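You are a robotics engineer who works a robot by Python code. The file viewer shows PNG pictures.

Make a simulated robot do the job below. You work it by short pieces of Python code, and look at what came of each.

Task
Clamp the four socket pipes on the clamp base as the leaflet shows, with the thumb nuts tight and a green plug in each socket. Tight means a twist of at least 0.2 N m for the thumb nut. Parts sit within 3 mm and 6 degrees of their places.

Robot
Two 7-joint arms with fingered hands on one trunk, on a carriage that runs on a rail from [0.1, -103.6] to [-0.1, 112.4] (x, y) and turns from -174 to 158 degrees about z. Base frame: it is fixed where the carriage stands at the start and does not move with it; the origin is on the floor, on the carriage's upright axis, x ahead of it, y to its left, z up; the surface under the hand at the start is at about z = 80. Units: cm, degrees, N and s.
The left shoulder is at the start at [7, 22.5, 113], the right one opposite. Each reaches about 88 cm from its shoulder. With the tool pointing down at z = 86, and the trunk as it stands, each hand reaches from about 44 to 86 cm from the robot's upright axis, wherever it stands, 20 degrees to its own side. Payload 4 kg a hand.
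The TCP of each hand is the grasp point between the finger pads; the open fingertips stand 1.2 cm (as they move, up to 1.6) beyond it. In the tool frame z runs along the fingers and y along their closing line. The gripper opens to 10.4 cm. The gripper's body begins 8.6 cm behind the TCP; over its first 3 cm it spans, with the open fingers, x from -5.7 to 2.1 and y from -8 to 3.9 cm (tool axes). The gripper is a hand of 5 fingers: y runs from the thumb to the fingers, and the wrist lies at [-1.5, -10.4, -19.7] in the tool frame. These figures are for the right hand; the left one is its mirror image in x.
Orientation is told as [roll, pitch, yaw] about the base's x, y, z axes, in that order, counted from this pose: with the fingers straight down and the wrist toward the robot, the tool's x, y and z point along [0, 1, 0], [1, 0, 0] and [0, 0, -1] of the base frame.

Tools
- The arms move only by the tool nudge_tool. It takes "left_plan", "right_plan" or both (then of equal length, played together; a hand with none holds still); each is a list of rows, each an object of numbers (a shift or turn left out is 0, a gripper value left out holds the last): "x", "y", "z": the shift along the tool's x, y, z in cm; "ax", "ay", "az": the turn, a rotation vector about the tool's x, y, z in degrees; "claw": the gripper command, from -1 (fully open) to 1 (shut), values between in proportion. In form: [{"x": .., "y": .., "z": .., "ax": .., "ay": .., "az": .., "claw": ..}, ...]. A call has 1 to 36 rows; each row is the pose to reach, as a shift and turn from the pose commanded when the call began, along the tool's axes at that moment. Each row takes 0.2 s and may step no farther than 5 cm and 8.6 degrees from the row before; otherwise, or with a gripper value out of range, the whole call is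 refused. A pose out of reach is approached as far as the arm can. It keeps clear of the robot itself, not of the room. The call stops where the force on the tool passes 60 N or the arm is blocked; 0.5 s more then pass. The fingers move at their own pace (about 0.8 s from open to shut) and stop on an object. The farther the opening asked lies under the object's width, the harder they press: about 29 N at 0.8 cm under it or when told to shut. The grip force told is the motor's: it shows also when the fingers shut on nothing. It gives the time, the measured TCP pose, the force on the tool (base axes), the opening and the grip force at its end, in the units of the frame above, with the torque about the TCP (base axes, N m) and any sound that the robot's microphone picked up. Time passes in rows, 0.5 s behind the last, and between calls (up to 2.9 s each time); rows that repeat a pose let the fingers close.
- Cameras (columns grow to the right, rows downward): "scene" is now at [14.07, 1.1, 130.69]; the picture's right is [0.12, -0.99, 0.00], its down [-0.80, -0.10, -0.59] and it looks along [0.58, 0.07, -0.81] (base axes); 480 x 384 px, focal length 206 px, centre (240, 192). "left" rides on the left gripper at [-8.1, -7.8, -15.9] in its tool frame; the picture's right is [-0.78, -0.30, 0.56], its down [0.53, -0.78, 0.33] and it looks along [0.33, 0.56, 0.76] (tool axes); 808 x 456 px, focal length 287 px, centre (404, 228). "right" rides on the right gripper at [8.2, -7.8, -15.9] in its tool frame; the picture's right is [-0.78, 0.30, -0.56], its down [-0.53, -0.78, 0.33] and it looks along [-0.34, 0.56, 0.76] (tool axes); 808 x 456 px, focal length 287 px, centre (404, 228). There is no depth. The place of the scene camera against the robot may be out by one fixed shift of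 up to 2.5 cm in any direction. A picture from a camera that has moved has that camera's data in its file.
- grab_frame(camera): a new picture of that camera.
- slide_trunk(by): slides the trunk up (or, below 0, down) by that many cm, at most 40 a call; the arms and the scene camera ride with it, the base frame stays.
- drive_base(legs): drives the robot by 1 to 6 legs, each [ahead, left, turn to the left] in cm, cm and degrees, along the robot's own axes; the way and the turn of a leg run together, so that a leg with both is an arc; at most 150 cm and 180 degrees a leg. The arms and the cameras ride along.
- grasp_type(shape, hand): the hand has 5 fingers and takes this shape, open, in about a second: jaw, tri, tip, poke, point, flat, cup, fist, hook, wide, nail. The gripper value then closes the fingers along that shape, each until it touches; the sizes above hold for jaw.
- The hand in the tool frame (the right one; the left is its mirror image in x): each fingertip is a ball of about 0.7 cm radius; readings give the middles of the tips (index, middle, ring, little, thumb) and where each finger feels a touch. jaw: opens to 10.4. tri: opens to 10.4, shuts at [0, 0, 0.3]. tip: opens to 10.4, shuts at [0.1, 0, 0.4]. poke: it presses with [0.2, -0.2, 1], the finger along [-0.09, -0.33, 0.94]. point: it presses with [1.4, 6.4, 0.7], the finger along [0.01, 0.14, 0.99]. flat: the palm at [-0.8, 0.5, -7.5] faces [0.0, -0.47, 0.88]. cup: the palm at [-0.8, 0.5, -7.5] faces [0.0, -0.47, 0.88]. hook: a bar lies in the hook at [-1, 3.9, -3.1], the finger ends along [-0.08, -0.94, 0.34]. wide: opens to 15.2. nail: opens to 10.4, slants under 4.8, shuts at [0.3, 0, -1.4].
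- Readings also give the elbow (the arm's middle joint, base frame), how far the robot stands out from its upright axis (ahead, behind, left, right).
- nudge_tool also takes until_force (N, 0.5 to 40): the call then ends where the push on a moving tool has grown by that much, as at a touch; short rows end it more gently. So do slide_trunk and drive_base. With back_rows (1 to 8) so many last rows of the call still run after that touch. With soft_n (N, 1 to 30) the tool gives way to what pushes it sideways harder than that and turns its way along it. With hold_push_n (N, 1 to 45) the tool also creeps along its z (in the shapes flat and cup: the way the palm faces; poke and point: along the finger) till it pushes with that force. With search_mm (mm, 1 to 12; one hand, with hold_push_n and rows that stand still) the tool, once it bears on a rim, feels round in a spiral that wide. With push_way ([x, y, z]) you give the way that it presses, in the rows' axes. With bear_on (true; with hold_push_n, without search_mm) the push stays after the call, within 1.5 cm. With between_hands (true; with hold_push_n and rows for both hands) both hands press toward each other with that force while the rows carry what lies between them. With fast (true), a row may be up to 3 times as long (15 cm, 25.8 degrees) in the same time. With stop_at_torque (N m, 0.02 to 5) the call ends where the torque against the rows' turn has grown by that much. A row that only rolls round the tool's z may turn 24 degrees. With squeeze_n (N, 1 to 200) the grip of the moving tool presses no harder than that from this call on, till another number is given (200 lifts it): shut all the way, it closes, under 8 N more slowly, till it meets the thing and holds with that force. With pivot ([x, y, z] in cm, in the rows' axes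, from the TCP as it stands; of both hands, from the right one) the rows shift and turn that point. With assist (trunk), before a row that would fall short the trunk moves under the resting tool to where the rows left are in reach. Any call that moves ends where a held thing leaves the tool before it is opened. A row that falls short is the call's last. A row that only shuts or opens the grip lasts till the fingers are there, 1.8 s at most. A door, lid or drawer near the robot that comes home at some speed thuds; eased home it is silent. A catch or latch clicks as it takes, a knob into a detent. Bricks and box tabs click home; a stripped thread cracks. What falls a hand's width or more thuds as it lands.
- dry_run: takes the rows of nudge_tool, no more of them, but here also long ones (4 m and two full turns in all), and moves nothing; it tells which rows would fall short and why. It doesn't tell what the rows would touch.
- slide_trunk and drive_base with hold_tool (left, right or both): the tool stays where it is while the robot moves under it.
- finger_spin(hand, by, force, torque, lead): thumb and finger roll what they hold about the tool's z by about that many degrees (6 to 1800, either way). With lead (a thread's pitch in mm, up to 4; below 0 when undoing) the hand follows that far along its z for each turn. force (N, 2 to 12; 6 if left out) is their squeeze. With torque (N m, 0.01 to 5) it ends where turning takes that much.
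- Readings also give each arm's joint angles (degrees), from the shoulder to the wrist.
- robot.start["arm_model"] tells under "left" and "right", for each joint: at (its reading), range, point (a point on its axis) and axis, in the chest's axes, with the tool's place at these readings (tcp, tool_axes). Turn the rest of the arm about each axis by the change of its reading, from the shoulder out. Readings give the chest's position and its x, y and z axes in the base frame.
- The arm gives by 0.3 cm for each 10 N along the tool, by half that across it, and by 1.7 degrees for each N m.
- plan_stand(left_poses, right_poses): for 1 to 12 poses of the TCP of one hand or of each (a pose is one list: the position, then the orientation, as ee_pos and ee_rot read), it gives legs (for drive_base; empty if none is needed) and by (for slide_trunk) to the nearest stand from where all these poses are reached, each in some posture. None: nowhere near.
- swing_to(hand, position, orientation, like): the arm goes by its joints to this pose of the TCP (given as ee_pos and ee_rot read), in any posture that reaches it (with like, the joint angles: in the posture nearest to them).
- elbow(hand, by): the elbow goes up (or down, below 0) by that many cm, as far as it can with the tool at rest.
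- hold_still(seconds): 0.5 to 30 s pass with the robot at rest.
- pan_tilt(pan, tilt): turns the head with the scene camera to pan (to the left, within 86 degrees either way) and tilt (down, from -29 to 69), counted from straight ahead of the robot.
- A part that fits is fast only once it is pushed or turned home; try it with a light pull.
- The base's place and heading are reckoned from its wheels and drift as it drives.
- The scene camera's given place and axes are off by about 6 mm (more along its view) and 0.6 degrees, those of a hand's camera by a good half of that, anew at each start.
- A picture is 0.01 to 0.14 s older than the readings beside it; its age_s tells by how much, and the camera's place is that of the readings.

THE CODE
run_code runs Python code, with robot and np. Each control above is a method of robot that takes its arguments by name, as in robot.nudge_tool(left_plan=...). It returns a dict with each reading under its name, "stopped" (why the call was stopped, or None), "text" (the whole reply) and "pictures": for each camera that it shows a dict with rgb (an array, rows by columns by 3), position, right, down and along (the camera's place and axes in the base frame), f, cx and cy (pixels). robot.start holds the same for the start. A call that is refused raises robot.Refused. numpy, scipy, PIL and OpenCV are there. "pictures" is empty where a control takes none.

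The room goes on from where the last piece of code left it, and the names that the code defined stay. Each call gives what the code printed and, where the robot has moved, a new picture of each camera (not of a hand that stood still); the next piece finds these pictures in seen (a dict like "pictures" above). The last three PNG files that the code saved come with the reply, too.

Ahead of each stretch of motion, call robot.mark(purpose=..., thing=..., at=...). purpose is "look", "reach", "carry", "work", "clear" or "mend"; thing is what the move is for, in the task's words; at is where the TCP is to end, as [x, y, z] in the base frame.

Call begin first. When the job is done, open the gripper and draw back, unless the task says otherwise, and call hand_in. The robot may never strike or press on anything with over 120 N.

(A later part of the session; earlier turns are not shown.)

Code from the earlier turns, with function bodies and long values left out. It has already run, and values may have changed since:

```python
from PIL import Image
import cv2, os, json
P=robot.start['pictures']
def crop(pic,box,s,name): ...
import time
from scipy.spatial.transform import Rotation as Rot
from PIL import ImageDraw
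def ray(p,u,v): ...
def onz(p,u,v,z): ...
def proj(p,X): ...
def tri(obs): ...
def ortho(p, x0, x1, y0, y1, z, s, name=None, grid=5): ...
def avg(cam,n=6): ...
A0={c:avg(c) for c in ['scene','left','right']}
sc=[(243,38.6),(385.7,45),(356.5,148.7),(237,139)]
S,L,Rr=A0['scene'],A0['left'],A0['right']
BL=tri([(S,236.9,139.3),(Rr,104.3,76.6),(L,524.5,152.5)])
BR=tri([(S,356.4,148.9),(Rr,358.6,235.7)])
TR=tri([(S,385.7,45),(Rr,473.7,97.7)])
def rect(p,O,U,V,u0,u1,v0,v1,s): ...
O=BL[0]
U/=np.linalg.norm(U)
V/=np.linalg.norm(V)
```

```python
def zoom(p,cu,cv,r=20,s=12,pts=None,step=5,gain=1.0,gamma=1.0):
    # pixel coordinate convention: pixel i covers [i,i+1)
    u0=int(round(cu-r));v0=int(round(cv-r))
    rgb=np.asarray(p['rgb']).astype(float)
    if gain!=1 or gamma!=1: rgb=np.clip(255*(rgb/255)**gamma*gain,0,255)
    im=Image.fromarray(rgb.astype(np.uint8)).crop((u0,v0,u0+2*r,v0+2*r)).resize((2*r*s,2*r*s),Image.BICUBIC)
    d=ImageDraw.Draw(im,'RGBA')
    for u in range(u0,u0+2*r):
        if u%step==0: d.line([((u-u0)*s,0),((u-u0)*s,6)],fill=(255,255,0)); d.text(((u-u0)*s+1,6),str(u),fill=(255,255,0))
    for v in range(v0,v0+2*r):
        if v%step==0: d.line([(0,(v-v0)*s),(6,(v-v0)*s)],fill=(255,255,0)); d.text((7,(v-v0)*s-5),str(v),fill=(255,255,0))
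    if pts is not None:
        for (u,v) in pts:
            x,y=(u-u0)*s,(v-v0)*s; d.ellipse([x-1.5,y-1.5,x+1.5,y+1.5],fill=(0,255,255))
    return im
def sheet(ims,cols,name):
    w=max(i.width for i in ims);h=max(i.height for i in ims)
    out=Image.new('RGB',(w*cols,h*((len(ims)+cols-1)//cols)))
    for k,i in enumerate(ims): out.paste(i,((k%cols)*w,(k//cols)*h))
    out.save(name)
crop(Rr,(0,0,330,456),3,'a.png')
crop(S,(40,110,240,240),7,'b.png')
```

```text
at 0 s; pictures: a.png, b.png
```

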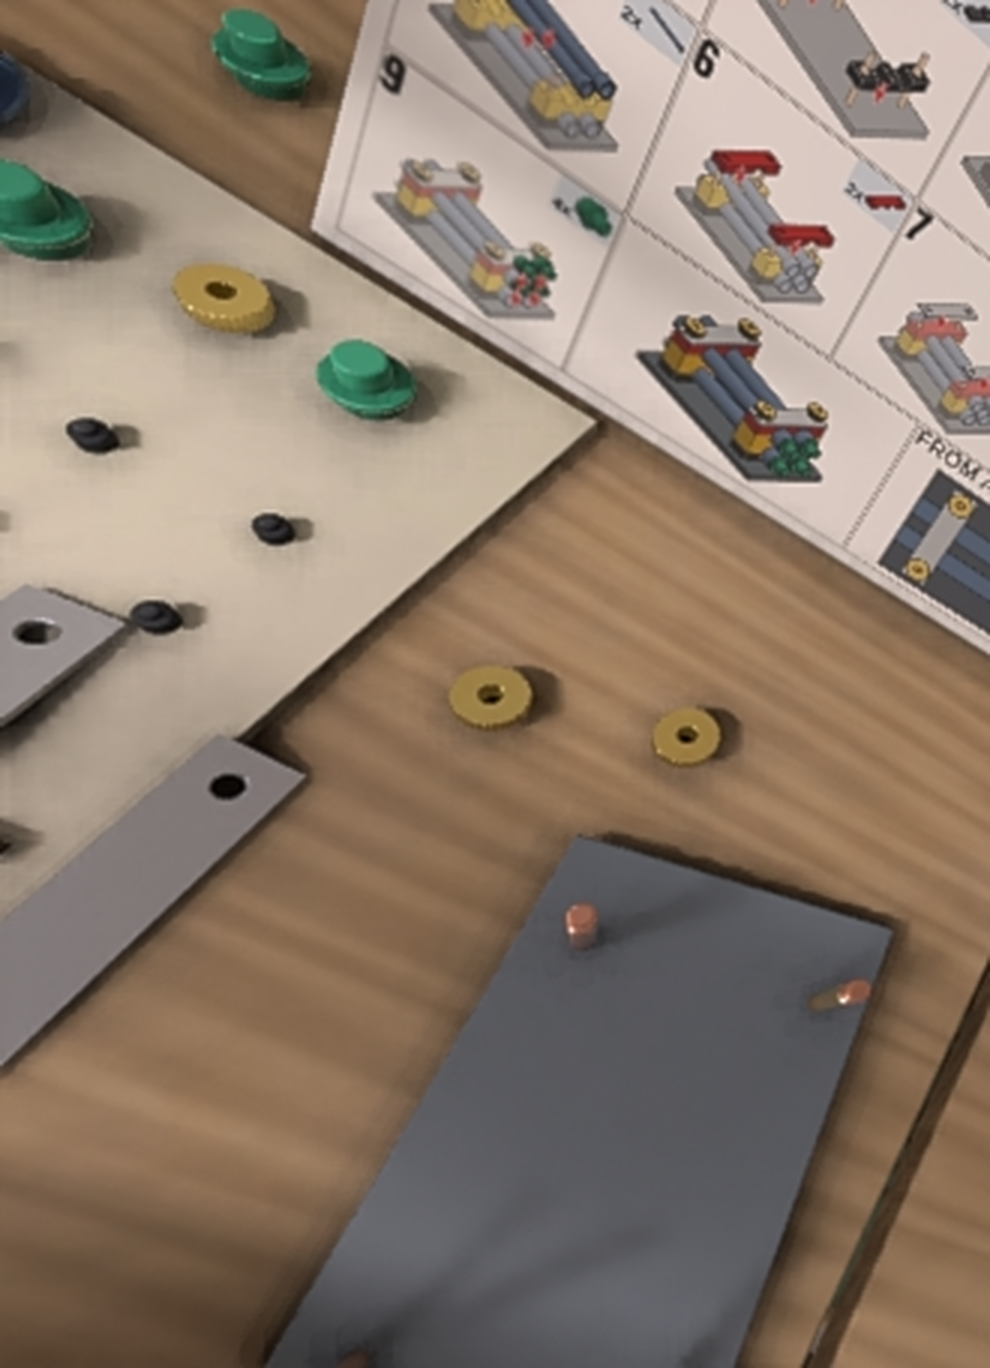

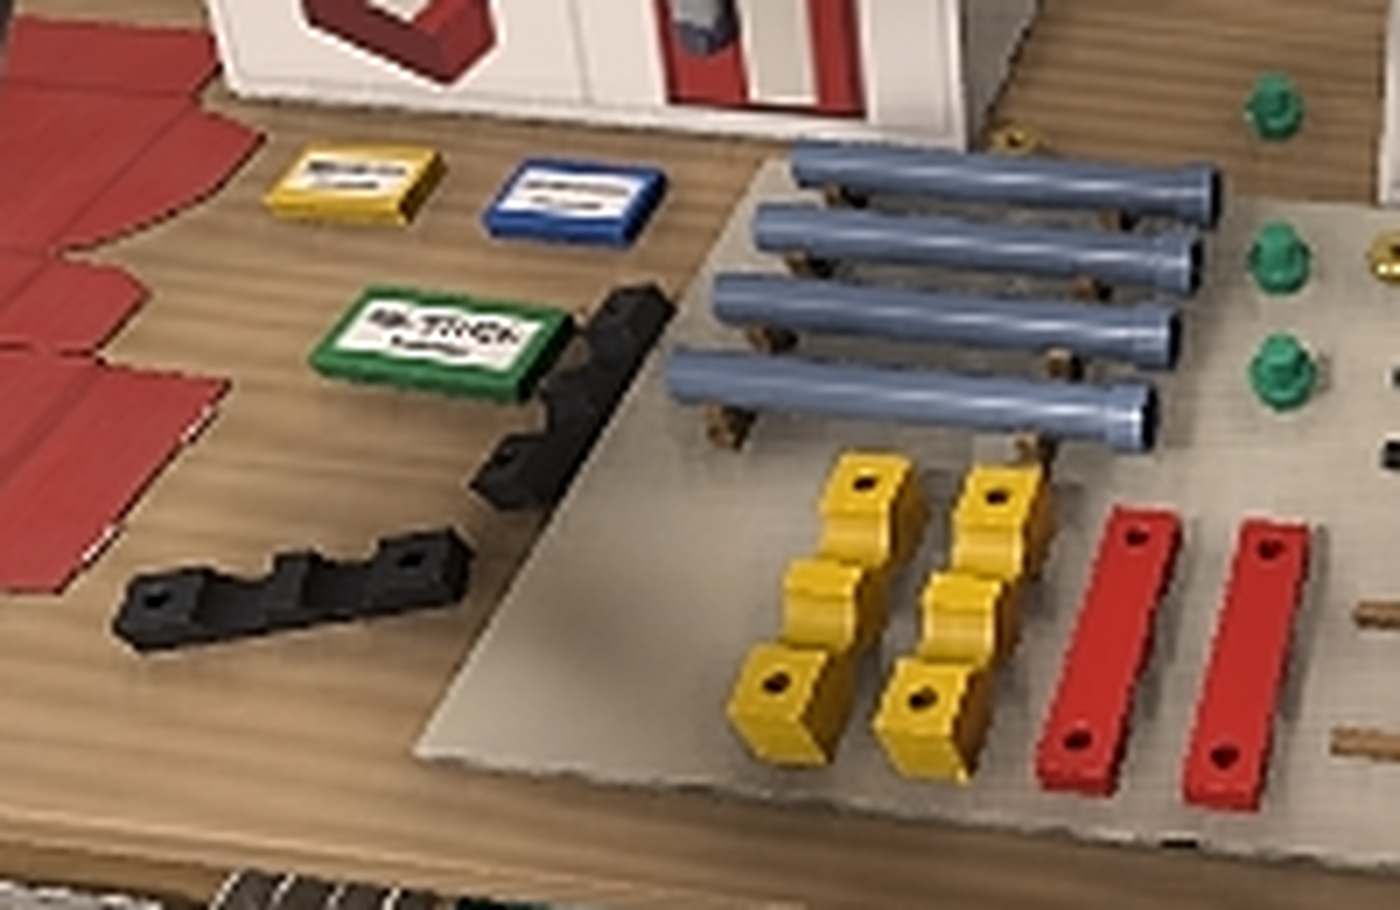

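```python
from scipy.optimize import least_squares
R0=np.array([[0,1,0],[1,0,0],[0,0,-1.]]).T   # columns = tool axes
def RM(rpy): return Rot.from_euler('xyz',rpy,degrees=True).as_matrix()@R0
def RPY(R): return Rot.from_matrix(R@R0.T).as_euler('xyz',degrees=True)
AM=robot.start['arm_model']
def fk(h,q,full=False):
    m=AM[h];T=np.eye(4);pts=[]
    for i in range(7):
        a=np.array(m['axis'][i]);a/=np.linalg.norm(a);p=np.array(m['point'][i])
        pts.append((T@np.r_[p,1])[:3])
        R=Rot.from_rotvec(a*np.radians(q[i]-m['at'][i])).as_matrix()
        Ti=np.eye(4);Ti[:3,:3]=R;Ti[:3,3]=p-R@p;T=T@Ti
    pos=(T@np.r_[m['tcp'],1])[:3];Rt=T[:3,:3]@np.array(m['tool_axes']).T
    return (pos,Rt,pts) if full else (pos,Rt)
def ik(h,pos,R,chest=(0.15,-0.09,113.04),head=0,q0=None,n=12,seed=0):
    m=AM[h];lo,hi=np.array(m['range']).T
    Rc=Rot.from_euler('z',head,degrees=True).as_matrix()
    pc=Rc.T@(np.array(pos)-chest);Rr_=Rc.T@R
    rng=np.random.default_rng(seed);out=[]
    mid=(lo+hi)/2;half=(hi-lo)/2
    for k in range(n):
        q=np.clip(q0 if q0 is not None else m['at'],lo+1,hi-1) if k==0 else rng.uniform(lo+5,hi-5)
        def f(q):
            p,Rt=fk(h,q)
            return np.r_[p-pc,Rot.from_matrix(Rt@Rr_.T).as_rotvec()*30,0.05*((q-mid)/half)**5]
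        s=least_squares(f,q,bounds=(lo,hi),max_nfev=80)
        e=np.linalg.norm(s.fun[:6])
        if e<0.1:
            marg=np.min(np.minimum(s.x-lo,hi-s.x)); el=Rc@fk(h,s.x,True)[2][3]+chest
            if not any(np.abs(s.x-o[0]).max()<8 for o in out): out.append((s.x.round(0),round(marg),el.round(0)))
    return out
for nm,h,pos,rpy in [('sadA','left',(41.5,49,81),(0,0,15)),('sadB','left',(55,43.5,81),(0,0,-90)),('place','left',(38,-25,92),(0,0,8)),('place','left',(52,-23,82),(0,0,8)),('pipe','left',(45,-24,84),(0,0,-82)),('yel','left',(45,27,82),(0,0,-90)),
   ('yelR','right',(45,27,82),(0,0,90)),('placeR','right',(38,-25,92),(0,0,8)),('placeR','right',(52,-23,82),(0,0,8))]:
    print(nm,h,pos,rpy)
    for o in ik(h,pos,RM(rpy),n=8): print('    ',o)
```

```text
sadA left (41.5, 49, 81) (0, 0, 15)
     (array([ 15., 104., -50., 119.,  40., -31.,  73.]), 25, array([  7.,  56., 120.]))
     (array([ 61., 100., -89., 119.,  46., -38.,  59.]), 25, array([  4.,  56., 115.]))
     (array([ 110.,    4.,  129.,  119.,  -47.,  -62., -127.]), 18, array([ 39.,  26., 123.]))
     (array([  95.,   -5.,  118.,  119.,  -43.,  -75., -114.]), 18, array([ 41.,  21., 115.]))
     (array([   5.,   15.,   43.,  119., -157.,   97.,  163.]), 7, array([11., 32., 81.]))
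     (array([ -41.,   64.,   32.,  119., -132.,   58., -146.]), 25, array([ -0.,  54., 102.]))
     (array([  49.,  100.,  -78.,  119., -135.,   36., -118.]), 25, array([  4.,  56., 116.]))
sadB left (55, 43.5, 81) (0, 0, -90)
     (array([ 65.,  58., -69.,  57., 117., -86., -97.]), 29, array([ 25.,  50., 105.]))
     (array([  81.,   59., -100.,   57.,  -46.,   78.,   78.]), 37, array([ 26.,  51., 110.]))
     (array([  94.,   10.,  125.,   57.,  -97.,  -96., -153.]), 19, array([ 40.,  30., 114.]))
     (array([ 56.,  56., -52.,  57., -73.,  91.,  85.]), 24, array([ 25.,  50., 103.]))
place left (38, -25, 92) (0, 0, 8)
place left (52, -23, 82) (0, 0, 8)
     (array([ 74., -20., -93.,  64.,  38., -89.,  95.]), 3, array([ 37.,   9., 104.]))
     (array([  80.,  -21., -100.,   64., -133.,   85.,  -81.]), 2, array([ 38.,   8., 107.]))
pipe left (45, -24, 84) (0, 0, -82)
     (array([ 74.,  -4., -87.,  80.,  72., -54.,   2.]), 19, array([ 40.,  18., 104.]))
     (array([ 113.,  -19., -135.,   80.,  -27.,   12.,  152.]), 4, array([ 37.,  10., 124.]))
     (array([  48.,  -12.,  -56.,   80., -134.,   79.,  166.]), 6, array([32., 14., 92.]))
yel left (45, 27, 82) (0, 0, -90)
     (array([ 40.,  65., -46., 104., 103., -73., -63.]), 40, array([ 18.,  53., 102.]))
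     (array([  86.,   70., -104.,  104.,  -60.,   55.,  109.]), 40, array([ 21.,  54., 112.]))
     (array([ 112.,  -13.,  139.,  104.,  -97.,  -81., -169.]), 3, array([ 39.,  16., 124.]))
     (array([-55., 129.,  19., 104., -19.,  37.,  80.]), 11, array([ 26.,  49., 124.]))
     (array([ 38.,  64., -44., 104., -78.,  74., 117.]), 40, array([ 18.,  52., 101.]))
     (array([111., -14., 137., 104.,  84.,  82.,  11.]), 9, array([ 39.,  15., 124.]))
yelR right (45, 27, 82) (0, 0, 90)
     (array([  95.,  -15., -118.,   69.,  -62.,   29.,  161.]), 8, array([ 39., -12., 115.]))
     (array([  68.,  -11.,  -82.,   69., -106.,   57.,  165.]), 7, array([ 38., -14., 101.]))
placeR right (38, -25, 92) (0, 0, 8)
placeR right (52, -23, 82) (0, 0, 8)
     (array([  72.,   62.,  -90.,  120., -138.,   59., -118.]), 24, array([ 24., -52., 108.]))
     (array([ 77.,  62., -96., 120.,  42., -58.,  65.]), 24, array([ 24., -52., 109.]))
     (array([-60., 137.,  28., 120.,  35., -36., 100.]), 6, array([ 30., -45., 124.]))
     (array([ -61.,  135.,   29.,  120., -144.,   37.,  -82.]), 5, array([ 30., -46., 124.]))
     (array([  63.,   62.,  -80.,  120., -139.,   62., -121.]), 24, array([ 23., -52., 105.]))
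at 0 s; pictures: none, as the robot has not moved
```

```python
def rodr(a,t):
    K=np.array([[0,-a[2],a[1]],[a[2],0,-a[0]],[-a[1],a[0],0]]);return np.eye(3)+np.sin(t)*K+(1-np.cos(t))*K@K
ARM={h:dict(a=np.array([np.array(x)/np.linalg.norm(x) for x in AM[h]['axis']]),p=np.array(AM[h]['point']),at=np.array(AM[h]['at']),lo=np.array(AM[h]['range'])[:,0],hi=np.array(AM[h]['range'])[:,1],tcp=np.array(AM[h]['tcp']),Rt=np.array(AM[h]['tool_axes']).T) for h in AM}
def fkj(h,q):
    m=ARM[h];R=np.eye(3);t=np.zeros(3);P_=[];A_=[]
    for i in range(7):
        P_.append(R@m['p'][i]+t);A_.append(R@m['a'][i])
        Ri=rodr(m['a'][i],np.radians(q[i]-m['at'][i]));t=R@(m['p'][i]-Ri@m['p'][i])+t;R=R@Ri
    pos=R@m['tcp']+t;P_=np.array(P_);A_=np.array(A_)
    J=np.r_[np.cross(A_,pos-P_).T,A_.T*20]
    return pos,R@m['Rt'],J,P_
def ik2(h,pos,R,stand,q0,it=60):
    y,hd,z=stand;Rc=rodr(np.array([0,0,1.]),np.radians(hd));ch=np.array([0.1,y,z])
    pc=Rc.T@(np.array(pos)-ch);Rg=Rc.T@R;m=ARM[h];q=np.array(q0,float);mid=(m['lo']+m['hi'])/2;half=(m['hi']-m['lo'])/2
    for k in range(it):
        p,Rt,J,P_=fkj(h,q)
        e=np.r_[pc-p,Rot.from_matrix(Rg@Rt.T).as_rotvec()*20]
        Jp=J.T@np.linalg.inv(J@J.T+0.5*np.eye(6))
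        g=-((q-mid)/half)**5/half*25 if k<it-8 else np.zeros(7)
        dq=Jp@e+(np.eye(7)-np.linalg.pinv(J)@J)@g
        dq=dq/max(1,np.abs(dq).max()/0.3)
        q=np.clip(q+np.degrees(dq),m['lo'],m['hi'])
    p,Rt,J,P_=fkj(h,q);e=np.linalg.norm(np.r_[pc-p,Rot.from_matrix(Rg@Rt.T).as_rotvec()*20])
    return q,e,np.min(np.minimum(q-m['lo'],m['hi']-q)),Rc@P_[3]+ch
LP=[('sadA',(41.5,49,81),20),('sadB',(55,43.5,81),-90),('pipeF',(70,27,83),0),('yel',(44.5,27,82),-90),('plate',(46.5,-5,81),-90),('near',(38.5,-25.3,94),8.5),('nearL',(38.5,-25.3,82),8.5),('far',(52.3,-23.2,94),8.5),('farL',(52.3,-23.2,82),8.5),('pipeP',(45,-26,84),-81.5)]
res=[]
q00=[60,50,-60,100,70,-70,20]
t0=time.time()
for y in [-20,-10,0]:
  for hd in [0,-15,-30]:
    for z in [113,122,130]:
        ms=[]
        for nm,pos,yaw in LP:
            q,e,mg,el=ik2('left',pos,RM((0,0,yaw)),(y,hd,z),q00,40)
            ms.append(round(mg) if e<0.2 else -round(e,0)-1)
        print(y,hd,z,min(ms),ms)
print(time.time()-t0)
print(robot.plan_stand(left_poses=[list(p)+[0,0,yw] for _,p,yw in LP]))
```

```text
-20 0 113 -7.0 [47, np.float64(-7.0), 57, 32, 38, 20, 12, 25, 21, 38]
-20 0 122 -9.0 [57, np.float64(-9.0), 47, 37, 46, 17, 7, 22, 25, 44]
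-20 0 130 -12.0 [55, np.float64(-12.0), 30, 39, 56, 5, 20, 22, 33, 44]
-20 -15 113 -7.0 [31, np.float64(-7.0), 69, 24, 27, 10, 10, 21, 17, 25]
-20 -15 122 -9.0 [44, np.float64(-9.0), 62, 16, 35, 12, 2, 18, 20, 32]
-20 -15 130 -12.0 [39, np.float64(-12.0), 49, 21, 46, 1, 16, 18, 29, 41]
-20 -30 113 -7.0 [26, np.float64(-7.0), 44, 23, 19, np.float64(-2.0), 4, 13, 14, 13]
-20 -30 122 -21.0 [5, np.float64(-21.0), 44, 18, 28, 2, np.float64(-2.0), 13, 18, 21]
-20 -30 130 -15.0 [np.float64(-4.0), np.float64(-15.0), 42, np.float64(-7.0), 39, np.float64(-2.0), 12, 15, 27, 31]
-10 0 113 11 [40, 14, 58, 41, 39, 11, 12, 20, 20, 32]
-10 0 122 -3.0 [48, np.float64(-3.0), 62, 47, 47, 11, 8, 20, 19, 31]
-10 0 130 -6.0 [58, np.float64(-6.0), 49, 49, 55, 7, 16, 20, 16, 29]
-10 -15 113 13 [26, 20, 59, 29, 26, 23, 13, 22, 17, 36]
-10 -15 122 2 [31, 19, 66, 25, 35, 17, 2, 18, 19, 43]
-10 -15 130 -4.0 [np.float64(-1.0), np.float64(-4.0), 65, 28, 45, 4, 14, 17, 28, 47]
-10 -30 113 9 [12, 9, 45, 23, 17, 17, 12, 19, 13, 23]
-10 -30 122 -2.0 [15, 18, 54, 24, 26, 16, np.float64(-2.0), 15, 15, 30]
-10 -30 130 -4.0 [np.float64(-2.0), np.float64(-4.0), 64, 2, 37, 4, 9, 13, 23, 40]
0 0 113 -5.0 [24, 26, 53, 38, 45, np.float64(-5.0), np.float64(-4.0), 2, 2, 15]
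0 0 122 -5.0 [32, 30, 60, 46, 45, np.float64(-5.0), np.float64(-3.0), 2, np.float64(-1.0), 14]
0 0 130 -7.0 [43, 21, 55, 56, 42, np.float64(-3.0), np.float64(-4.0), 1, np.float64(-7.0), 11]
0 -15 113 10 [21, 36, 52, 30, 32, 10, 11, 21, 19, 34]
0 -15 122 8 [29, 38, 59, 38, 40, 11, 8, 19, 20, 33]
0 -15 130 7 [32, 38, 69, 46, 50, 7, 12, 20, 16, 31]
0 -30 113 9 [9, 22, 43, 26, 20, 21, 13, 20, 15, 38]
0 -30 122 0 [16, 0, 50, 26, 29, 16, 2, 16, 16, 44]
0 -30 130 -5.0 [np.float64(-5.0), 10, 60, 0, 40, 7, 10, 14, 24, 49]
5.246875762939453
{'stopped': None, 'text': 'legs: [[0.0, 0.0, -15.0]]\nby: 0.0', 'legs': [[0.0, 0.0, -15.0]], 'by': 0.0, 'pictures': {}}
at 0 s; pictures: scene
```

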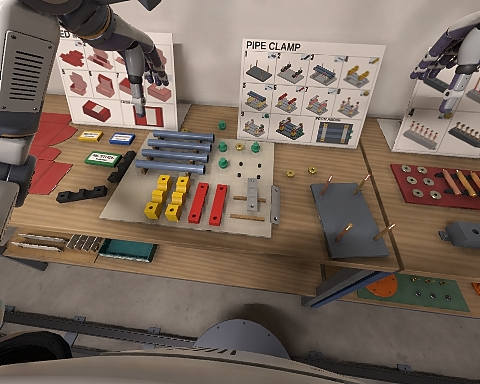

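```python
def Lc(x,y): return (370+x/3.4,110+y/3.4)
def Sb(x,y): return (40+x/7,110+y/7)
def Sc(x,y): return (40+x/4,100+y/4)
def Sd(x,y): return (295+x/9,160+y/9)
obs0={
'matFR':{'R':(199.3,141.3),'L':(611.75,97),'S':Sc(937,172)},
'nut1':{'R':(73.7,96.7),'L':Lc(621,182),'S':Sc(797,184)},
'nut2':{'R':(163.3,231),'L':Lc(1290,58),'S':Sc(1002,291)},
'nut3':{'R':(229,245),'L':(804.2,72),'S':Sc(1091,278)},
'nut4':{'L':Lc(184,342),'S':Sb(1014,138)},
'p1h':{'R':(12.3,210),'L':Lc(1033,366),'S':Sc(848,323)},
'p1h2':{'L':Lc(1355,604),'S':Sc(849,424)},
'p2h':{'R':(75.7,262),'L':Lc(1340,292),'S':Sc(945,359)},
'p2c1':{'R':(73.7,245),'L':Lc(1250,287)},
'p2c2':{'R':(101.7,258.3),'L':Lc(1337,246)},
'p1c1':{'R':(10,195),'L':Lc(957,367)},
'p1c2':{'R':(42.3,207.3),'L':Lc(1042,315)},
'plugC':{'R':(119.3,119),'L':Lc(750,80)},
'plugD':{'R':(82.3,8),'L':Lc(343,125)},
'leafBL':{'R':(104.3,76.3),'L':(524.5,152.75),'S':(236.9,139.3)},
'leafBR':{'R':(358.6,235.7),'S':(356.4,148.9)},
'leafTR':{'R':(473.7,97.7),'S':(385.7,45)},
'y1f':{'L':Lc(421,803),'S':Sb(866,483)},'y1n':{'L':Lc(567,1105),'S':Sb(776,683)},
'y2f':{'L':Lc(557,741),'S':Sb(996,496)},'y2n':{'L':Lc(735,1049),'S':Sb(922,698)},
'r1f':{'L':Lc(713,678),'S':Sb(1136,538)},'r1n':{'L':Lc(921,979),'S':Sb(1077,740)},
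'r2f':{'L':Lc(875,603),'S':Sb(1268,549)},'r2n':{'L':Lc(1129,912),'S':Sb(1224,755)},
'sAr':{'L':Lc(110,1074),'S':Sb(411,559)},'sBn':{'L':Lc(97,928),'S':Sb(507,458)},
'baseFL':{'R':(579/3,837/3),'S':Sd(143,217)},'baseFR':{'R':(892/3,932/3),'S':Sd(560,210)},
'studFL':{'R':(581/3,914/3),'S':Sd(331,143)},'studFR':{'R':(857/3,990/3),'S':Sd(671,133)},
'studFRb':{'R':(815/3,1004/3),'S':Sd(537,305)},
}
def adj(p,d):
    # d: shift (3) and rotvec deg (3), both in camera axes
    C=np.array([p['right'],p['down'],p['along']],float).T
    u,_,vt=np.linalg.svd(C);C=u@vt
    q=dict(p);q['position']=np.array(p['position'])+C@d[:3]
    C2=C@Rot.from_rotvec(np.radians(d[3:])).as_matrix()
    q['right'],q['down'],q['along']=C2.T
    return q
cams={'S':S,'L':L,'R':Rr}
names=list(obs0);X0=np.array([tri([(cams[c],*uv) for c,uv in obs0[n].items()])[0] for n in names])
def f(x):
    ds=x[:18].reshape(3,6);X=x[18:].reshape(-1,3);cc={c:adj(cams[c],ds[i]) for i,c in enumerate('SLR')}
    r=[ds[0,:3]/1.4,ds[0,3:]/0.6,ds[1,:3]/0.25,ds[1,3:]/0.3,ds[2,:3]/0.25,ds[2,3:]/0.3]
    for n,Xi in zip(names,X):
        for c,uv in obs0[n].items(): r.append((proj(cc[c],Xi)-uv)/0.4)
    return np.concatenate(r)
s=least_squares(f,np.r_[np.zeros(18),X0.ravel()],loss='soft_l1')
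D0=s.x[:18].reshape(3,6);print(D0.round(2));M0=dict(zip(names,s.x[18:].reshape(-1,3)))
for n in names: print(n,M0[n].round(2))
print(np.sqrt(np.mean(s.fun[18:]**2)))
S1,L1,R1=[adj(cams[c],D0[i]) for i,c in enumerate('SLR')]
for a,b in [('y1f','y1n'),('y2f','y2n'),('r1f','r1n'),('r2f','r2n'),('p1h','p1h2'),('studFL','studFR'),('baseFL','baseFR')]: print(a,np.linalg.norm(M0[a]-M0[b]).round(2))
```

```text
[[ 0.07  0.5   1.74  0.56  0.17 -0.27]
 [ 0.07  0.09 -0.   -0.15  0.25  0.39]
 [ 0.08 -0.11 -0.03  0.24 -0.03  0.06]]
matFR [72.53 -4.15 81.3 ]
nut1 [67.64  7.6  82.92]
nut2 [58.56 -9.26 82.05]
nut3 [ 60.91 -16.2   81.89]
nut4 [74.32 28.24 82.45]
p1h [53.69  2.   82.05]
p1h2 [44.31  1.34 83.1 ]
p2h [51.73 -5.1  81.46]
p2c1 [53.05 -3.82 81.46]
p2c2 [53.1  -6.39 80.78]
p1c1 [54.93  3.44 81.61]
p1c2 [55.11  0.66 81.89]
plugC [67.44  2.15 84.51]
plugD [78.75 15.4  83.79]
leafBL [73.37  9.21 80.97]
leafBR [ 73.86 -32.51  80.68]
leafTR [ 88.52 -32.11 106.78]
y1f [49.09 26.62 84.76]
y1n [39.61 26.54 84.78]
y2f [49.08 21.21 84.8 ]
y2n [39.65 21.16 84.78]
r1f [49.08 15.81 82.98]
r1n [39.66 15.78 82.96]
r2f [49.1  10.39 83.12]
r2n [39.65 10.38 83.03]
sAr [44.92 44.95 82.18]
sBn [50.22 43.36 82.58]
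baseFL [ 55.09 -15.32  81.57]
baseFR [ 57.16 -28.92  81.61]
studFL [ 51.59 -17.86  89.75]
studFR [ 52.96 -27.26  89.98]
studFRb [ 52.92 -27.35  81.73]
0.3351397186945036
y1f 9.48
y2f 9.42
r1f 9.42
r2f 9.44
p1h 9.46
studFL 9.5
baseFL 13.75
at 0 s; pictures: none, as the robot has not moved
```

```python
for nm,uv in [('sAl',Sb(156,599)),('sAr',Sb(411,559)),('sBn',Sb(507,458)),('sBf',Sb(633,303)),('green nr',Sb(527,378)),('green fr',Sb(575,310))]: print(nm,onz(S1,*uv,82.6).round(2))
for nm,uv,z in [('NLtop',Sd(503,583),89.9),('NRtop',Sd(893,573),89.9),('NLb',Sd(372,732),81.7),('NRb',Sd(713,720),81.7),('cNL',Sd(337,872),81.7),('cNR',Sd(850,850),81.7),('edge',Sd(600,965),81)]: print(nm,onz(S1,*uv,z).round(2))
ortho(L1,50,76,12,44,84.2,40,'a.png',grid=2)
ortho(S1,33,66,36,66,82.6,30,'b.png',grid=2)
print([ (nm,)+tuple(np.round(ik2('left',pos,RM((0,0,yaw)),(-5,-16,113),q00,60)[0])) for nm,pos,yaw in LP])
```

```text
sAl [41.53 53.39 82.6 ]
sAr [44.64 44.54 82.6 ]
sBn [50.21 43.34 82.6 ]
sBf [59.93 42.19 82.6 ]
green nr [54.76 44.74 82.6 ]
green fr [59.15 44.63 82.6 ]
NLtop [ 37.88 -19.9   89.9 ]
NRtop [ 39.31 -29.13  89.9 ]
NLb [ 37.68 -19.91  81.7 ]
NRb [ 39.18 -29.17  81.7 ]
cNL [ 33.64 -18.42  81.7 ]
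cNR [ 35.89 -31.77  81.7 ]
edge [ 32.31 -25.01  81.  ]
[('sadA', np.float64(46.0), np.float64(123.0), np.float64(-95.0), np.float64(115.0), np.float64(33.0), np.float64(-16.0), np.float64(82.0)), ('sadB', np.float64(30.0), np.float64(82.0), np.float64(-42.0), np.float64(57.0), np.float64(126.0), np.float64(-86.0), np.float64(-108.0)), ('pipeF', np.float64(48.0), np.float64(73.0), np.float64(-55.0), np.float64(90.0), np.float64(57.0), np.float64(-54.0), np.float64(38.0)), ('yel', np.float64(50.0), np.float64(101.0), np.float64(-77.0), np.float64(109.0), np.float64(130.0), np.float64(-54.0), np.float64(-87.0)), ('plate', np.float64(50.0), np.float64(54.0), np.float64(-64.0), np.float64(116.0), np.float64(79.0), np.float64(-58.0), np.float64(-21.0)), ('near', np.float64(114.0), np.float64(-6.0), np.float64(-107.0), np.float64(106.0), np.float64(81.0), np.float64(-91.0), np.float64(135.0)), ('nearL', np.float64(89.0), np.float64(-6.0), np.float64(-109.0), np.float64(103.0), np.float64(59.0), np.float64(-98.0), np.float64(136.0)), ('far', np.float64(105.0), np.float64(7.0), np.float64(-105.0), np.float64(95.0), np.float64(69.0), np.float64(-89.0), np.float64(113.0)), ('farL', np.float64(81.0), np.float64(8.0), np.float64(-99.0), np.float64(92.0), np.float64(47.0), np.float64(-93.0), np.float64(112.0)), ('pipeP', np.float64(65.0), np.float64(21.0), np.float64(-76.0), np.float64(102.0), np.float64(61.0), np.float64(-62.0), np.float64(12.0))]
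at 0 s; pictures: a.png, b.png
```

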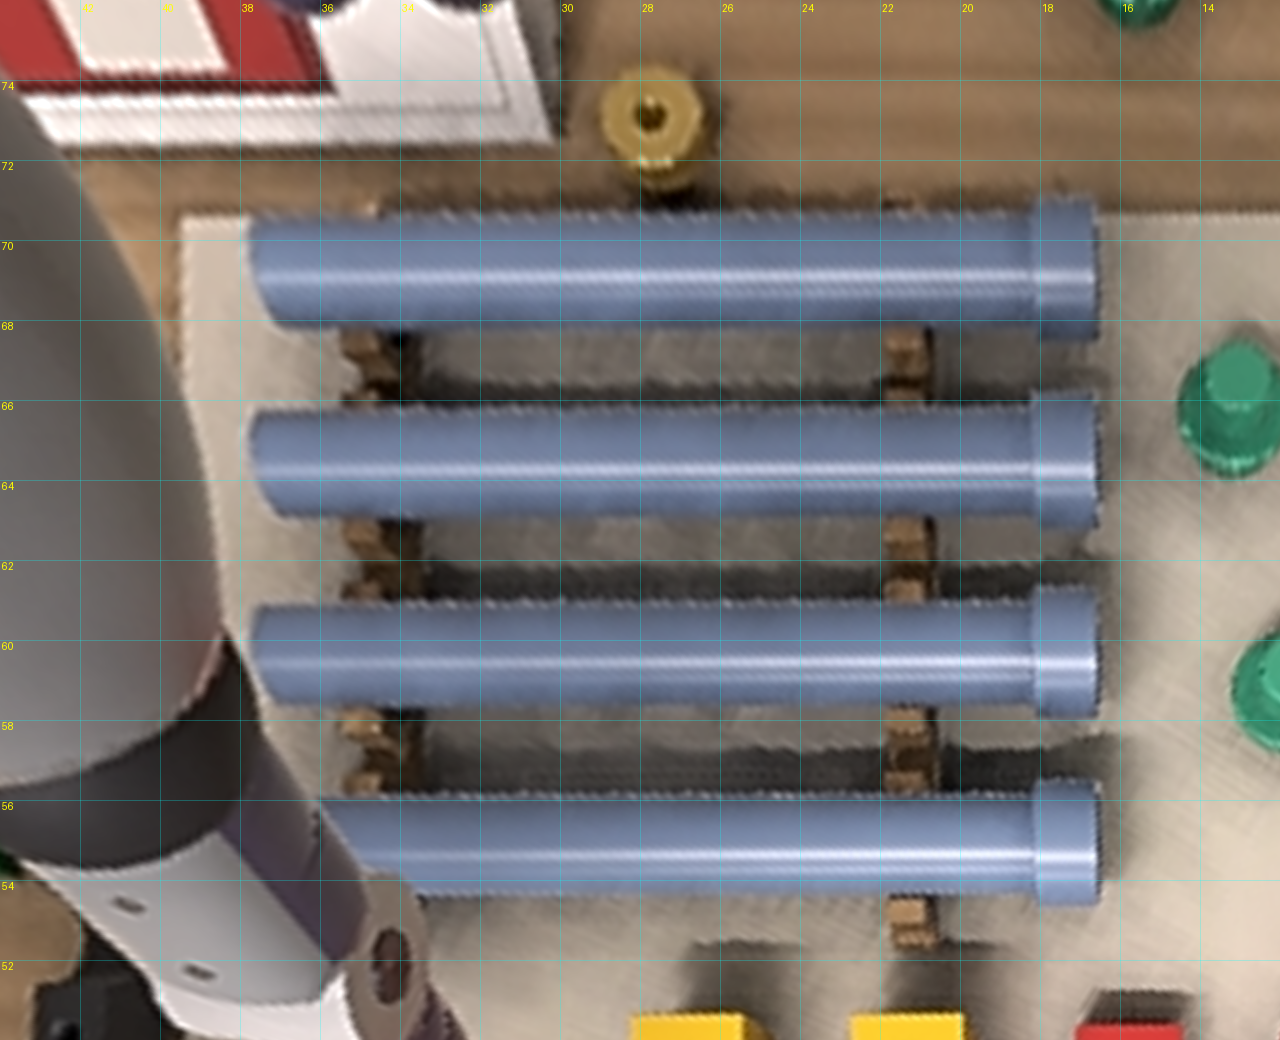

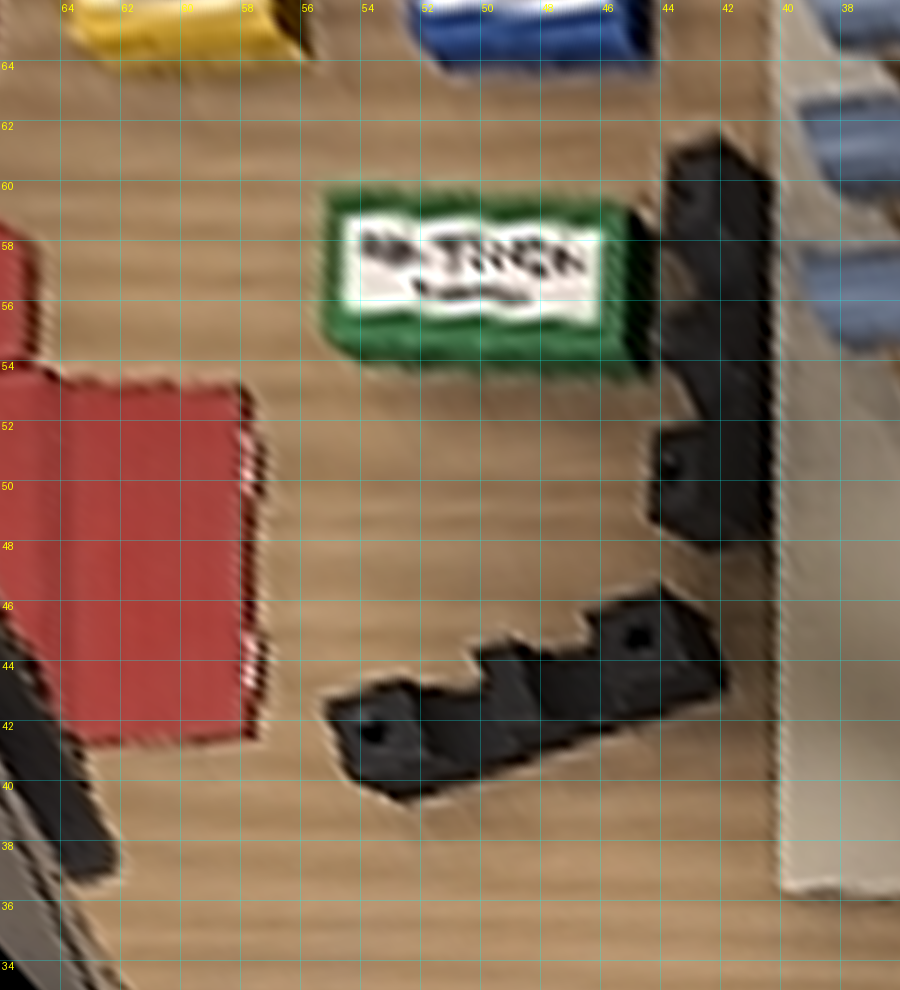

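```python
from scipy.spatial.transform import Slerp
ST=dict(robot.start); VIEWS=[]
def upd(r,show=True,tag=None):
    for k,v in r.items():
        if k not in('pictures','text'): ST[k]=v
    ST['last']=r
    if show: print(r['text'])
    return r
def pose(h): return np.array(ST[h+'_ee_pos'],float),RM(ST[h+'_ee_rot'])
def claw(w,wmax=10.4): return float(np.clip(1-2*w/wmax,-1,1))
def mkrow(p0,Ra,p,R,c=None):
    d=Ra.T@(p-p0);rv=np.degrees(Rot.from_matrix(Ra.T@R).as_rotvec())
    row=dict(x=float(d[0]),y=float(d[1]),z=float(d[2]),ax=float(rv[0]),ay=float(rv[1]),az=float(rv[2]))
    if c is not None: row['claw']=float(c)
    return row
def path(p0,Ra,wps,step=4.2,astep=7.5,rnd=3.0,ease=True):
    # wps: list of (pos,R); polyline with rounded corners, eased ends
    Ps=[np.array(p0,float)]+[np.array(w[0],float) for w in wps];Rs=[Ra]+[w[1] for w in wps]
    cost=[max(np.linalg.norm(Ps[i+1]-Ps[i])/step,np.degrees(Rot.from_matrix(Rs[i].T@Rs[i+1]).magnitude())/astep,1e-3) for i in range(len(wps))]
    s=np.r_[0,np.cumsum(cost)];sl=Slerp(s,Rot.from_matrix(np.array(Rs)));Ps=np.array(Ps)
    def at(t):
        p=np.array([np.interp(t,s,Ps[:,k]) for k in range(3)])
        for i in range(1,len(s)-1):
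            w=min(rnd/step,cost[i-1]/2,cost[i]/2)
            if abs(t-s[i])<w:
                a=np.array([np.interp(s[i]-w,s,Ps[:,k]) for k in range(3)]);b=np.array([np.interp(s[i]+w,s,Ps[:,k]) for k in range(3)])
                u=(t-s[i]+w)/(2*w);p=(1-u)**2*a+2*u*(1-u)*Ps[i]+u*u*b
        return p,sl([min(max(t,0),s[-1])]).as_matrix()[0]
    T=s[-1]
    for n in range(1,200):
        w=np.ones(n)
        if ease and n>=3: w[0]=0.5;w[-1]=0.35
        if ease and n>=5: w[-2]=0.75
        if w.sum()>=T: break
    ts=np.cumsum(w)/w.sum()*T
    return [at(t) for t in ts]
def rows_for(h,wps,c=None,c0=None,hold=0,cspan=(0,1),**kw):
    p0,Ra=pose(h);pp=path(p0,Ra,wps,**kw);pp=pp+[pp[-1]]*hold;n=len(pp);rows=[]
    for i,(p,R) in enumerate(pp):
        ci=None
        if c is not None:
            if c0 is None: ci=c
            else: ci=c0+(c-c0)*np.clip(((i+1)/n-cspan[0])/(cspan[1]-cspan[0]),0,1)
        rows.append(mkrow(p0,Ra,p,R,ci))
    return rows
def brief(r,h):
    print('t',r['clock'],'stopped',r['stopped'],'| pos',r[h+'_ee_pos'],'rot',r[h+'_ee_rot'],'F',r[h+'_wrist_force'],'T',r[h+'_ft_torque'],'w',r[h+'_width'],'g',r[h+'_grip_force'],'q',r[h+'_joint angles'])
    known=('clock','left_','right_','trunk travel','robot x','stands out','chest','head pan')
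    for l in r['text'].split('\n'):
        if not l.startswith(known) or (l.startswith(h) and any(k in l for k in('touch','mean'))): print('   >',l)
def go(h,wps,c=None,c0=None,hold=0,cspan=(0,1),step=4.2,astep=7.5,rnd=3.0,ease=True,dry=False,full=False,**kw):
    rows=rows_for(h,wps,c,c0,hold,cspan,step=step,astep=astep,rnd=rnd,ease=ease)
    if dry:
        r=robot.dry_run(**{h+'_plan':rows});print(len(rows),r['text']);return r
    r=upd(robot.nudge_tool(**{h+'_plan':rows},**kw),show=full)
    if not full: brief(r,h)
    return r
def snap(cam,tag=None):
    r=robot.grab_frame(camera=cam);p=dict(r['pictures'][cam]);p['cam']=cam;p['tag']=tag
    if cam!='scene': p['tcp']=pose(cam)
    VIEWS.append(p);return p
robot.mark(purpose='reach',thing='black saddle',at=[43.1,49,82.2])
r=upd(robot.grasp_type(shape='tri',hand='left'))
go('left',[((43.1,49,90),RM((0,0,19.3)))],c=claw(5.0),dry=True)
```

```text
clock: 0.9
left_ee_pos: [52.02, 23.49, 107.56]
left_ee_rot: [0.0, 0.0, 0.0]
left_wrist_force: [0.7, -0.3, -0.2]
left_ft_torque: [0.01, -0.04, 0.0]
left_width: 10.22
left_grip_force: 0.0
left_shape: tri
left_fingertips: [[-0.91, 5.81, 0.25], [0.93, 5.89, 0.39], [2.49, -0.77, -5.04], [3.71, -0.79, -5.55], [0.0, -5.94, 0.21]]
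left_joint angles: [65.4, 41.6, -28.9, 117.8, 54.9, -115.2, 44.0]
left_elbow: [31.48, 44.05, 103.47]
right_ee_pos: [55.61, -28.75, 110.43]
right_ee_rot: [0.1, 0.0, 0.1]
right_wrist_force: [0.3, -0.4, -0.5]
right_ft_torque: [-0.01, -0.01, -0.04]
right_width: 10.35
right_grip_force: 0.0
right_shape: jaw
right_fingertips: [[0.63, 5.85, 0.33], [-1.11, 5.93, 0.39], [-2.77, 5.81, -0.01], [-4.31, 5.72, -1.9], [-0.04, -5.84, 0.19]]
right_joint angles: [80.5, 54.4, -45.6, 107.1, -113.0, 100.4, -139.7]
right_elbow: [27.84, -49.17, 110.64]
trunk travel left (down, up): [-62.5, 31.5]
robot x, y, heading: [0.15, 0.23, 0.0]
stands out: [63.1, 22.8, 134.4, 125.6]
chest position: [0.15, -0.09, 113.04]
chest axes: [[1.0, 0.0, 0.0], [0.0, 1.0, 0.0], [0.0, 0.0, 1.0]]
head pan, tilt: [6.9, 54.0]
10 every row is in reach
left fingertips at the last pose, as now bent (base frame): [[49.0, 50.1, 89.6], [48.5, 51.8, 89.5], [41.6, 51.1, 94.9], [41.2, 52.3, 95.5], [37.7, 47.1, 89.7]]
at 1 s; pictures: scene
```

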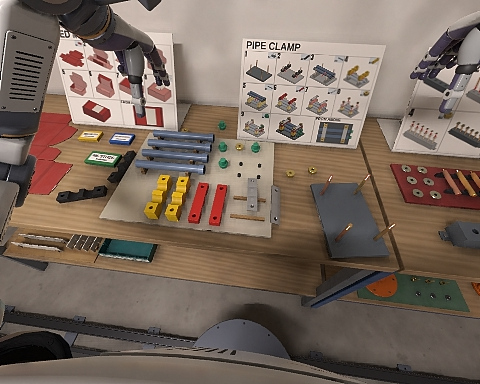

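```python
def Ry(a): return Rot.from_euler('y',a,degrees=True).as_matrix()
def Rx(a): return Rot.from_euler('x',a,degrees=True).as_matrix()
def Rz(a): return Rot.from_euler('z',a,degrees=True).as_matrix()
def RT(yaw,tilt=10): return RM((0,0,yaw))@Ry(tilt)
for hd in [-18,-22,-26]:
    print(hd,[(nm,round(ik2('left',pos,RT(yaw),(0,hd,113),q00,60)[2])) for nm,pos,yaw in LP])
L0=snap('left','start');Rs0=snap('right','start');Ss0=snap('scene','start')
r=go('left',[((43.1,49,89),RT(19.3))],c=claw(5.0),c0=-1,full=True)
V1=snap('left','overA')
```

```text
-18 [('sadA', 17), ('sadB', 22), ('pipeF', 48), ('yel', 23), ('plate', 23), ('near', 8), ('nearL', 7), ('far', 18), ('farL', 18), ('pipeP', 37)]
-22 [('sadA', 17), ('sadB', 22), ('pipeF', 46), ('yel', 22), ('plate', 20), ('near', 11), ('nearL', 11), ('far', 21), ('farL', 19), ('pipeP', 41)]
-26 [('sadA', 17), ('sadB', 26), ('pipeF', 43), ('yel', 21), ('plate', 17), ('near', 15), ('nearL', 15), ('far', 21), ('farL', 20), ('pipeP', 37)]
clock: 3.5
left_ee_pos: [43.2, 49.13, 88.83]
left_ee_rot: [10.1, 0.0, 19.0]
left_wrist_force: [-0.2, -0.3, 0.5]
left_ft_torque: [-0.02, 0.02, -0.01]
left_width: 4.35
left_grip_force: 0.1
left_shape: tri
left_fingertips: [[-0.75, 2.85, 0.27], [0.87, 2.71, 0.28], [2.45, -0.64, -5.73], [3.63, -0.75, -6.37], [-0.06, -2.44, 0.16]]
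left_joint angles: [30.3, 100.4, -44.4, 123.7, 51.5, -58.6, 59.3]
left_elbow: [5.64, 56.36, 117.7]
right_ee_pos: [55.61, -28.76, 110.43]
right_ee_rot: [0.1, 0.0, 0.0]
right_wrist_force: [0.0, -0.9, -0.4]
right_ft_torque: [-0.01, 0.0, 0.03]
right_width: 10.35
right_grip_force: 0.0
right_shape: jaw
right_fingertips: [[0.63, 5.85, 0.33], [-1.11, 5.93, 0.39], [-2.77, 5.81, -0.01], [-4.31, 5.72, -1.9], [-0.04, -5.84, 0.19]]
right_joint angles: [80.9, 54.2, -45.5, 106.9, -112.9, 100.8, -139.8]
right_elbow: [27.83, -49.19, 110.64]
left joints allow a turn about the tool's z of: [210.0, -60.0]
trunk travel left (down, up): [-62.5, 31.5]
robot x, y, heading: [0.15, 0.23, 0.0]
stands out: [63.1, 22.8, 134.4, 125.6]
chest position: [0.03, -0.02, 112.72]
chest axes: [[1.0, 0.0, 0.0], [0.0, 1.0, 0.0001], [0.0, -0.0001, 1.0]]
head pan, tilt: [6.9, 54.0]
at 4 s; pictures: scene, left
```

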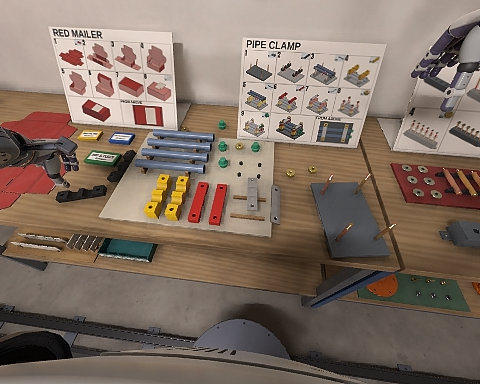

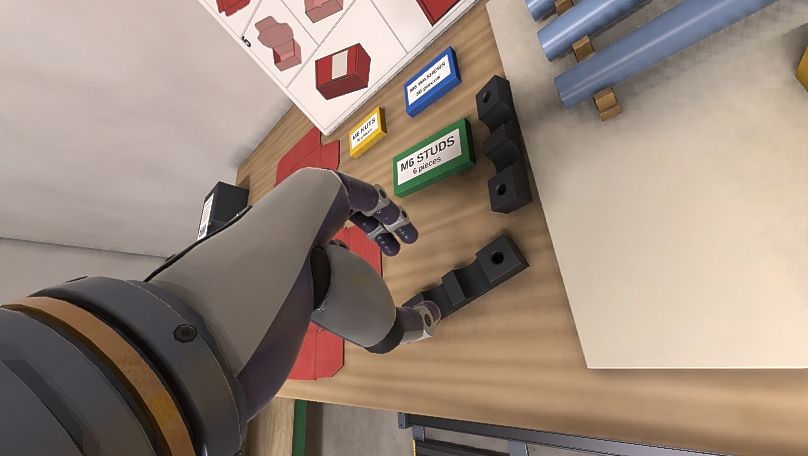

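```python
def gam(p,g=0.5):
    q=dict(p);q['rgb']=(255*(np.asarray(p['rgb'])/255.)**g).astype(np.uint8);return q
DL=D0[1].copy();DR=D0[2].copy();DS=D0[0].copy()
v=adj(V1,DL)
ortho(gam(v),36,64,36,58,82.6,44,'a.png',grid=2)
crop(gam(v),(380,60,560,340),4.5,'b.png')
print(V1['position'],V1['age_s'])
```

```text
[ 39.33  36.29 103.21] 0.025
at 4 s; pictures: a.png, b.png
```

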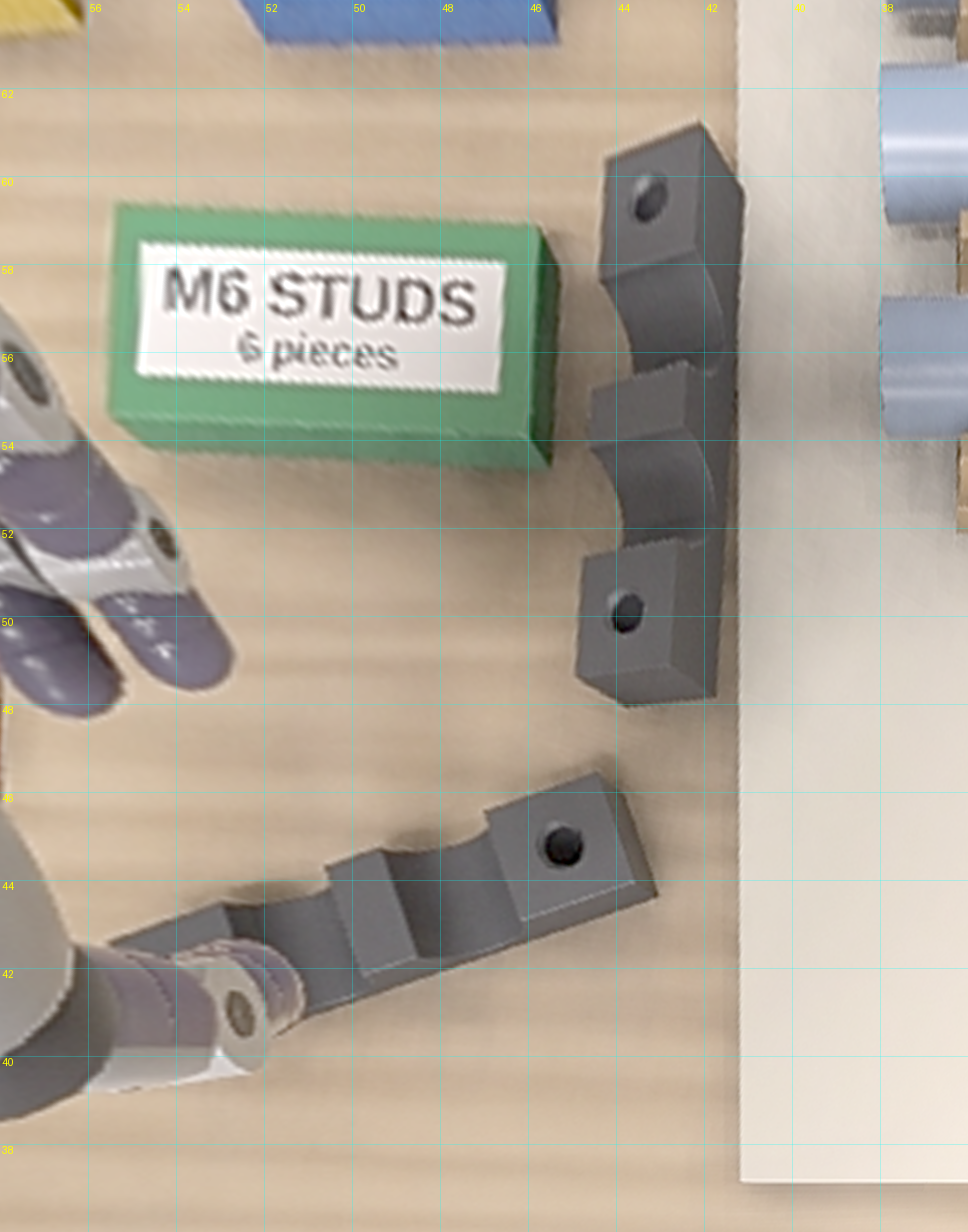

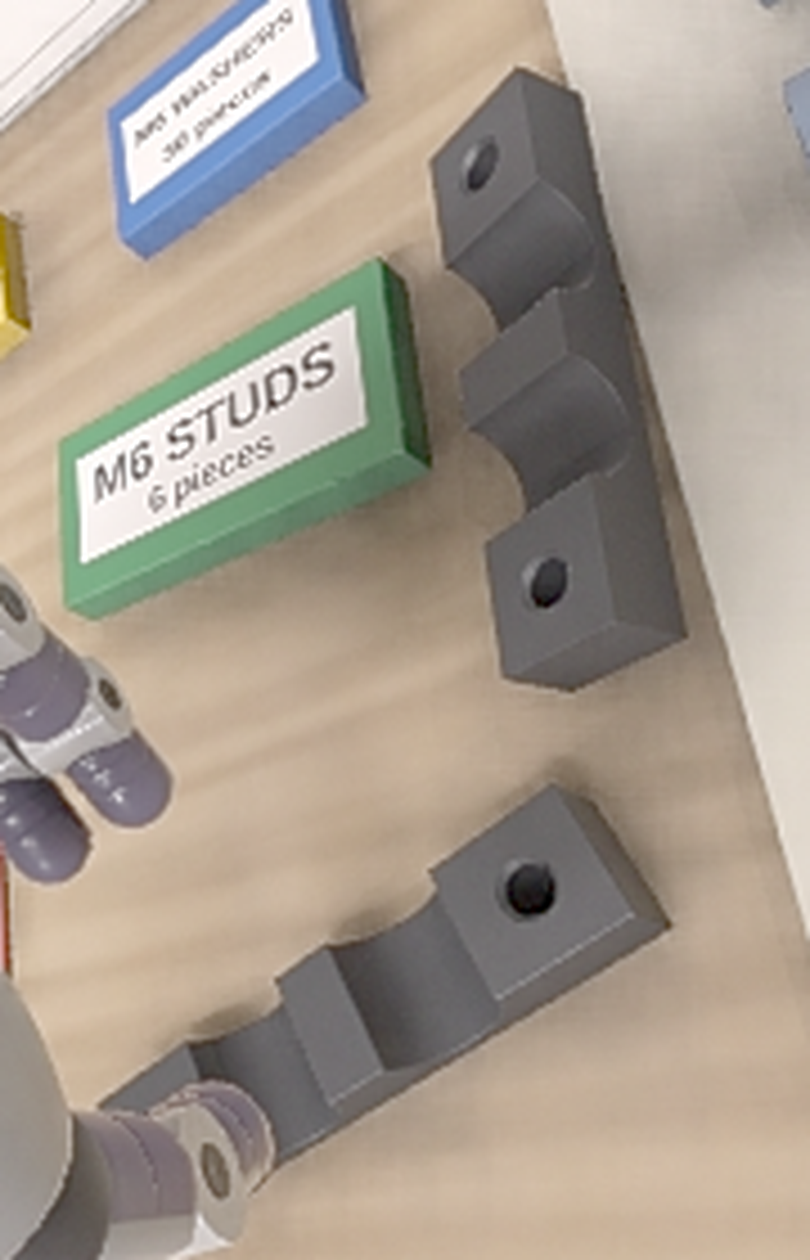

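```python
def B(x,y): return (380+x/4.5,60+y/4.5)
HS=4.725
def mp(g,key):
    Lh,Wh,H,go_,gi,=g[:5]
    a={'E':Lh,'O':go_,'I':gi,'H':HS}[key[1]]*(1 if key[0]=='+' else -1)
    b={'+':Wh,'-':-Wh,'0':0}[key[2]]; return np.array([a,b,0 if key[3]=='t' else -H])
# block frame: x long, y across, z up, origin top centre
oA={'-E-t':B(553,785),'-E+t':B(636,910),'-O-t':B(431,873),'-O+t':B(499,1000),'-I-t':B(329,946),'-I+t':B(384,1072),'+I-t':B(276,981),'+I+t':B(335,1108),'+O-t':B(189,1045),'-E+b':B(671,927),'-H0t':B(526,889)}
oB={'+E-t':B(519,68),'+E+t':B(430,164),'+O-t':B(541,179),'+O+t':B(446,267),'+I-t':B(559,289),'+I+t':B(459,372),'-I-t':B(572,353),'-I+t':B(468,425),'-O-t':B(590,475),'-O+t':B(486,547),'-E-t':B(614,625),'-E+t':B(505,678),'-E-b':B(688,636),'-E+b':B(571,690),'+E-b':B(582,92),'+H0t':B(479,163),'-H0t':B(546,580)}
def TP(x): return x[:3],Rot.from_euler('xyz',x[3:6],degrees=True).as_matrix()
def f(x):
    r=[]
    for o,xx in((oA,x[5:11]),(oB,x[11:17])):
        t,R=TP(xx)
        for k,uv in o.items(): r.append(proj(v,t+R@mp(x[:5],k))-uv)
    return np.concatenate(r)
s=least_squares(f,np.r_[6,1.3,1.8,3.2,0.7, 43.1,49,82.6,0,0,109, 55,43.5,82.6,0,0,0],loss='soft_l1')
print(s.x[:5].round(2),s.x[5:11].round(2),s.x[11:].round(2),np.sqrt(np.mean(s.fun**2)))
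print(s.fun.reshape(-1,2).round(1))
```

```text
[6.1  1.38 1.69 3.28 0.67] [ 43.4   50.12  81.58   1.25  -0.92 110.22] [ 55.08  43.67  82.07 -21.26  -0.9   -3.74] 0.37076186483427764
[[-0.2 -0.1]
 [-0.3  0.3]
 [-0.3 -0.1]
 [ 0.1 -0.3]
 [-0.4  0. ]
 [ 0.6 -0.1]
 [ 0.4  0.2]
 [-0.5 -0.4]
 [-0.1  0.2]
 [ 0.3  0.1]
 [ 0.3  0.2]
 [ 0.1 -0.6]
 [ 0.1 -0.8]
 [-0.4 -0.1]
 [-0.1  0.1]
 [-0.1  0.3]
 [ 0.3  0. ]
 [-0.6 -0.4]
 [ 0.1  0.9]
 [ 0.2  0.2]
 [-0.2 -0.6]
 [ 0.6 -0.8]
 [-0.2  0.1]
 [-0.3  0. ]
 [-0.   0.1]
 [-0.   0.1]
 [ 0.5  1. ]
 [ 0.1  0.4]]
at 4 s; pictures: none, as the robot has not moved
```

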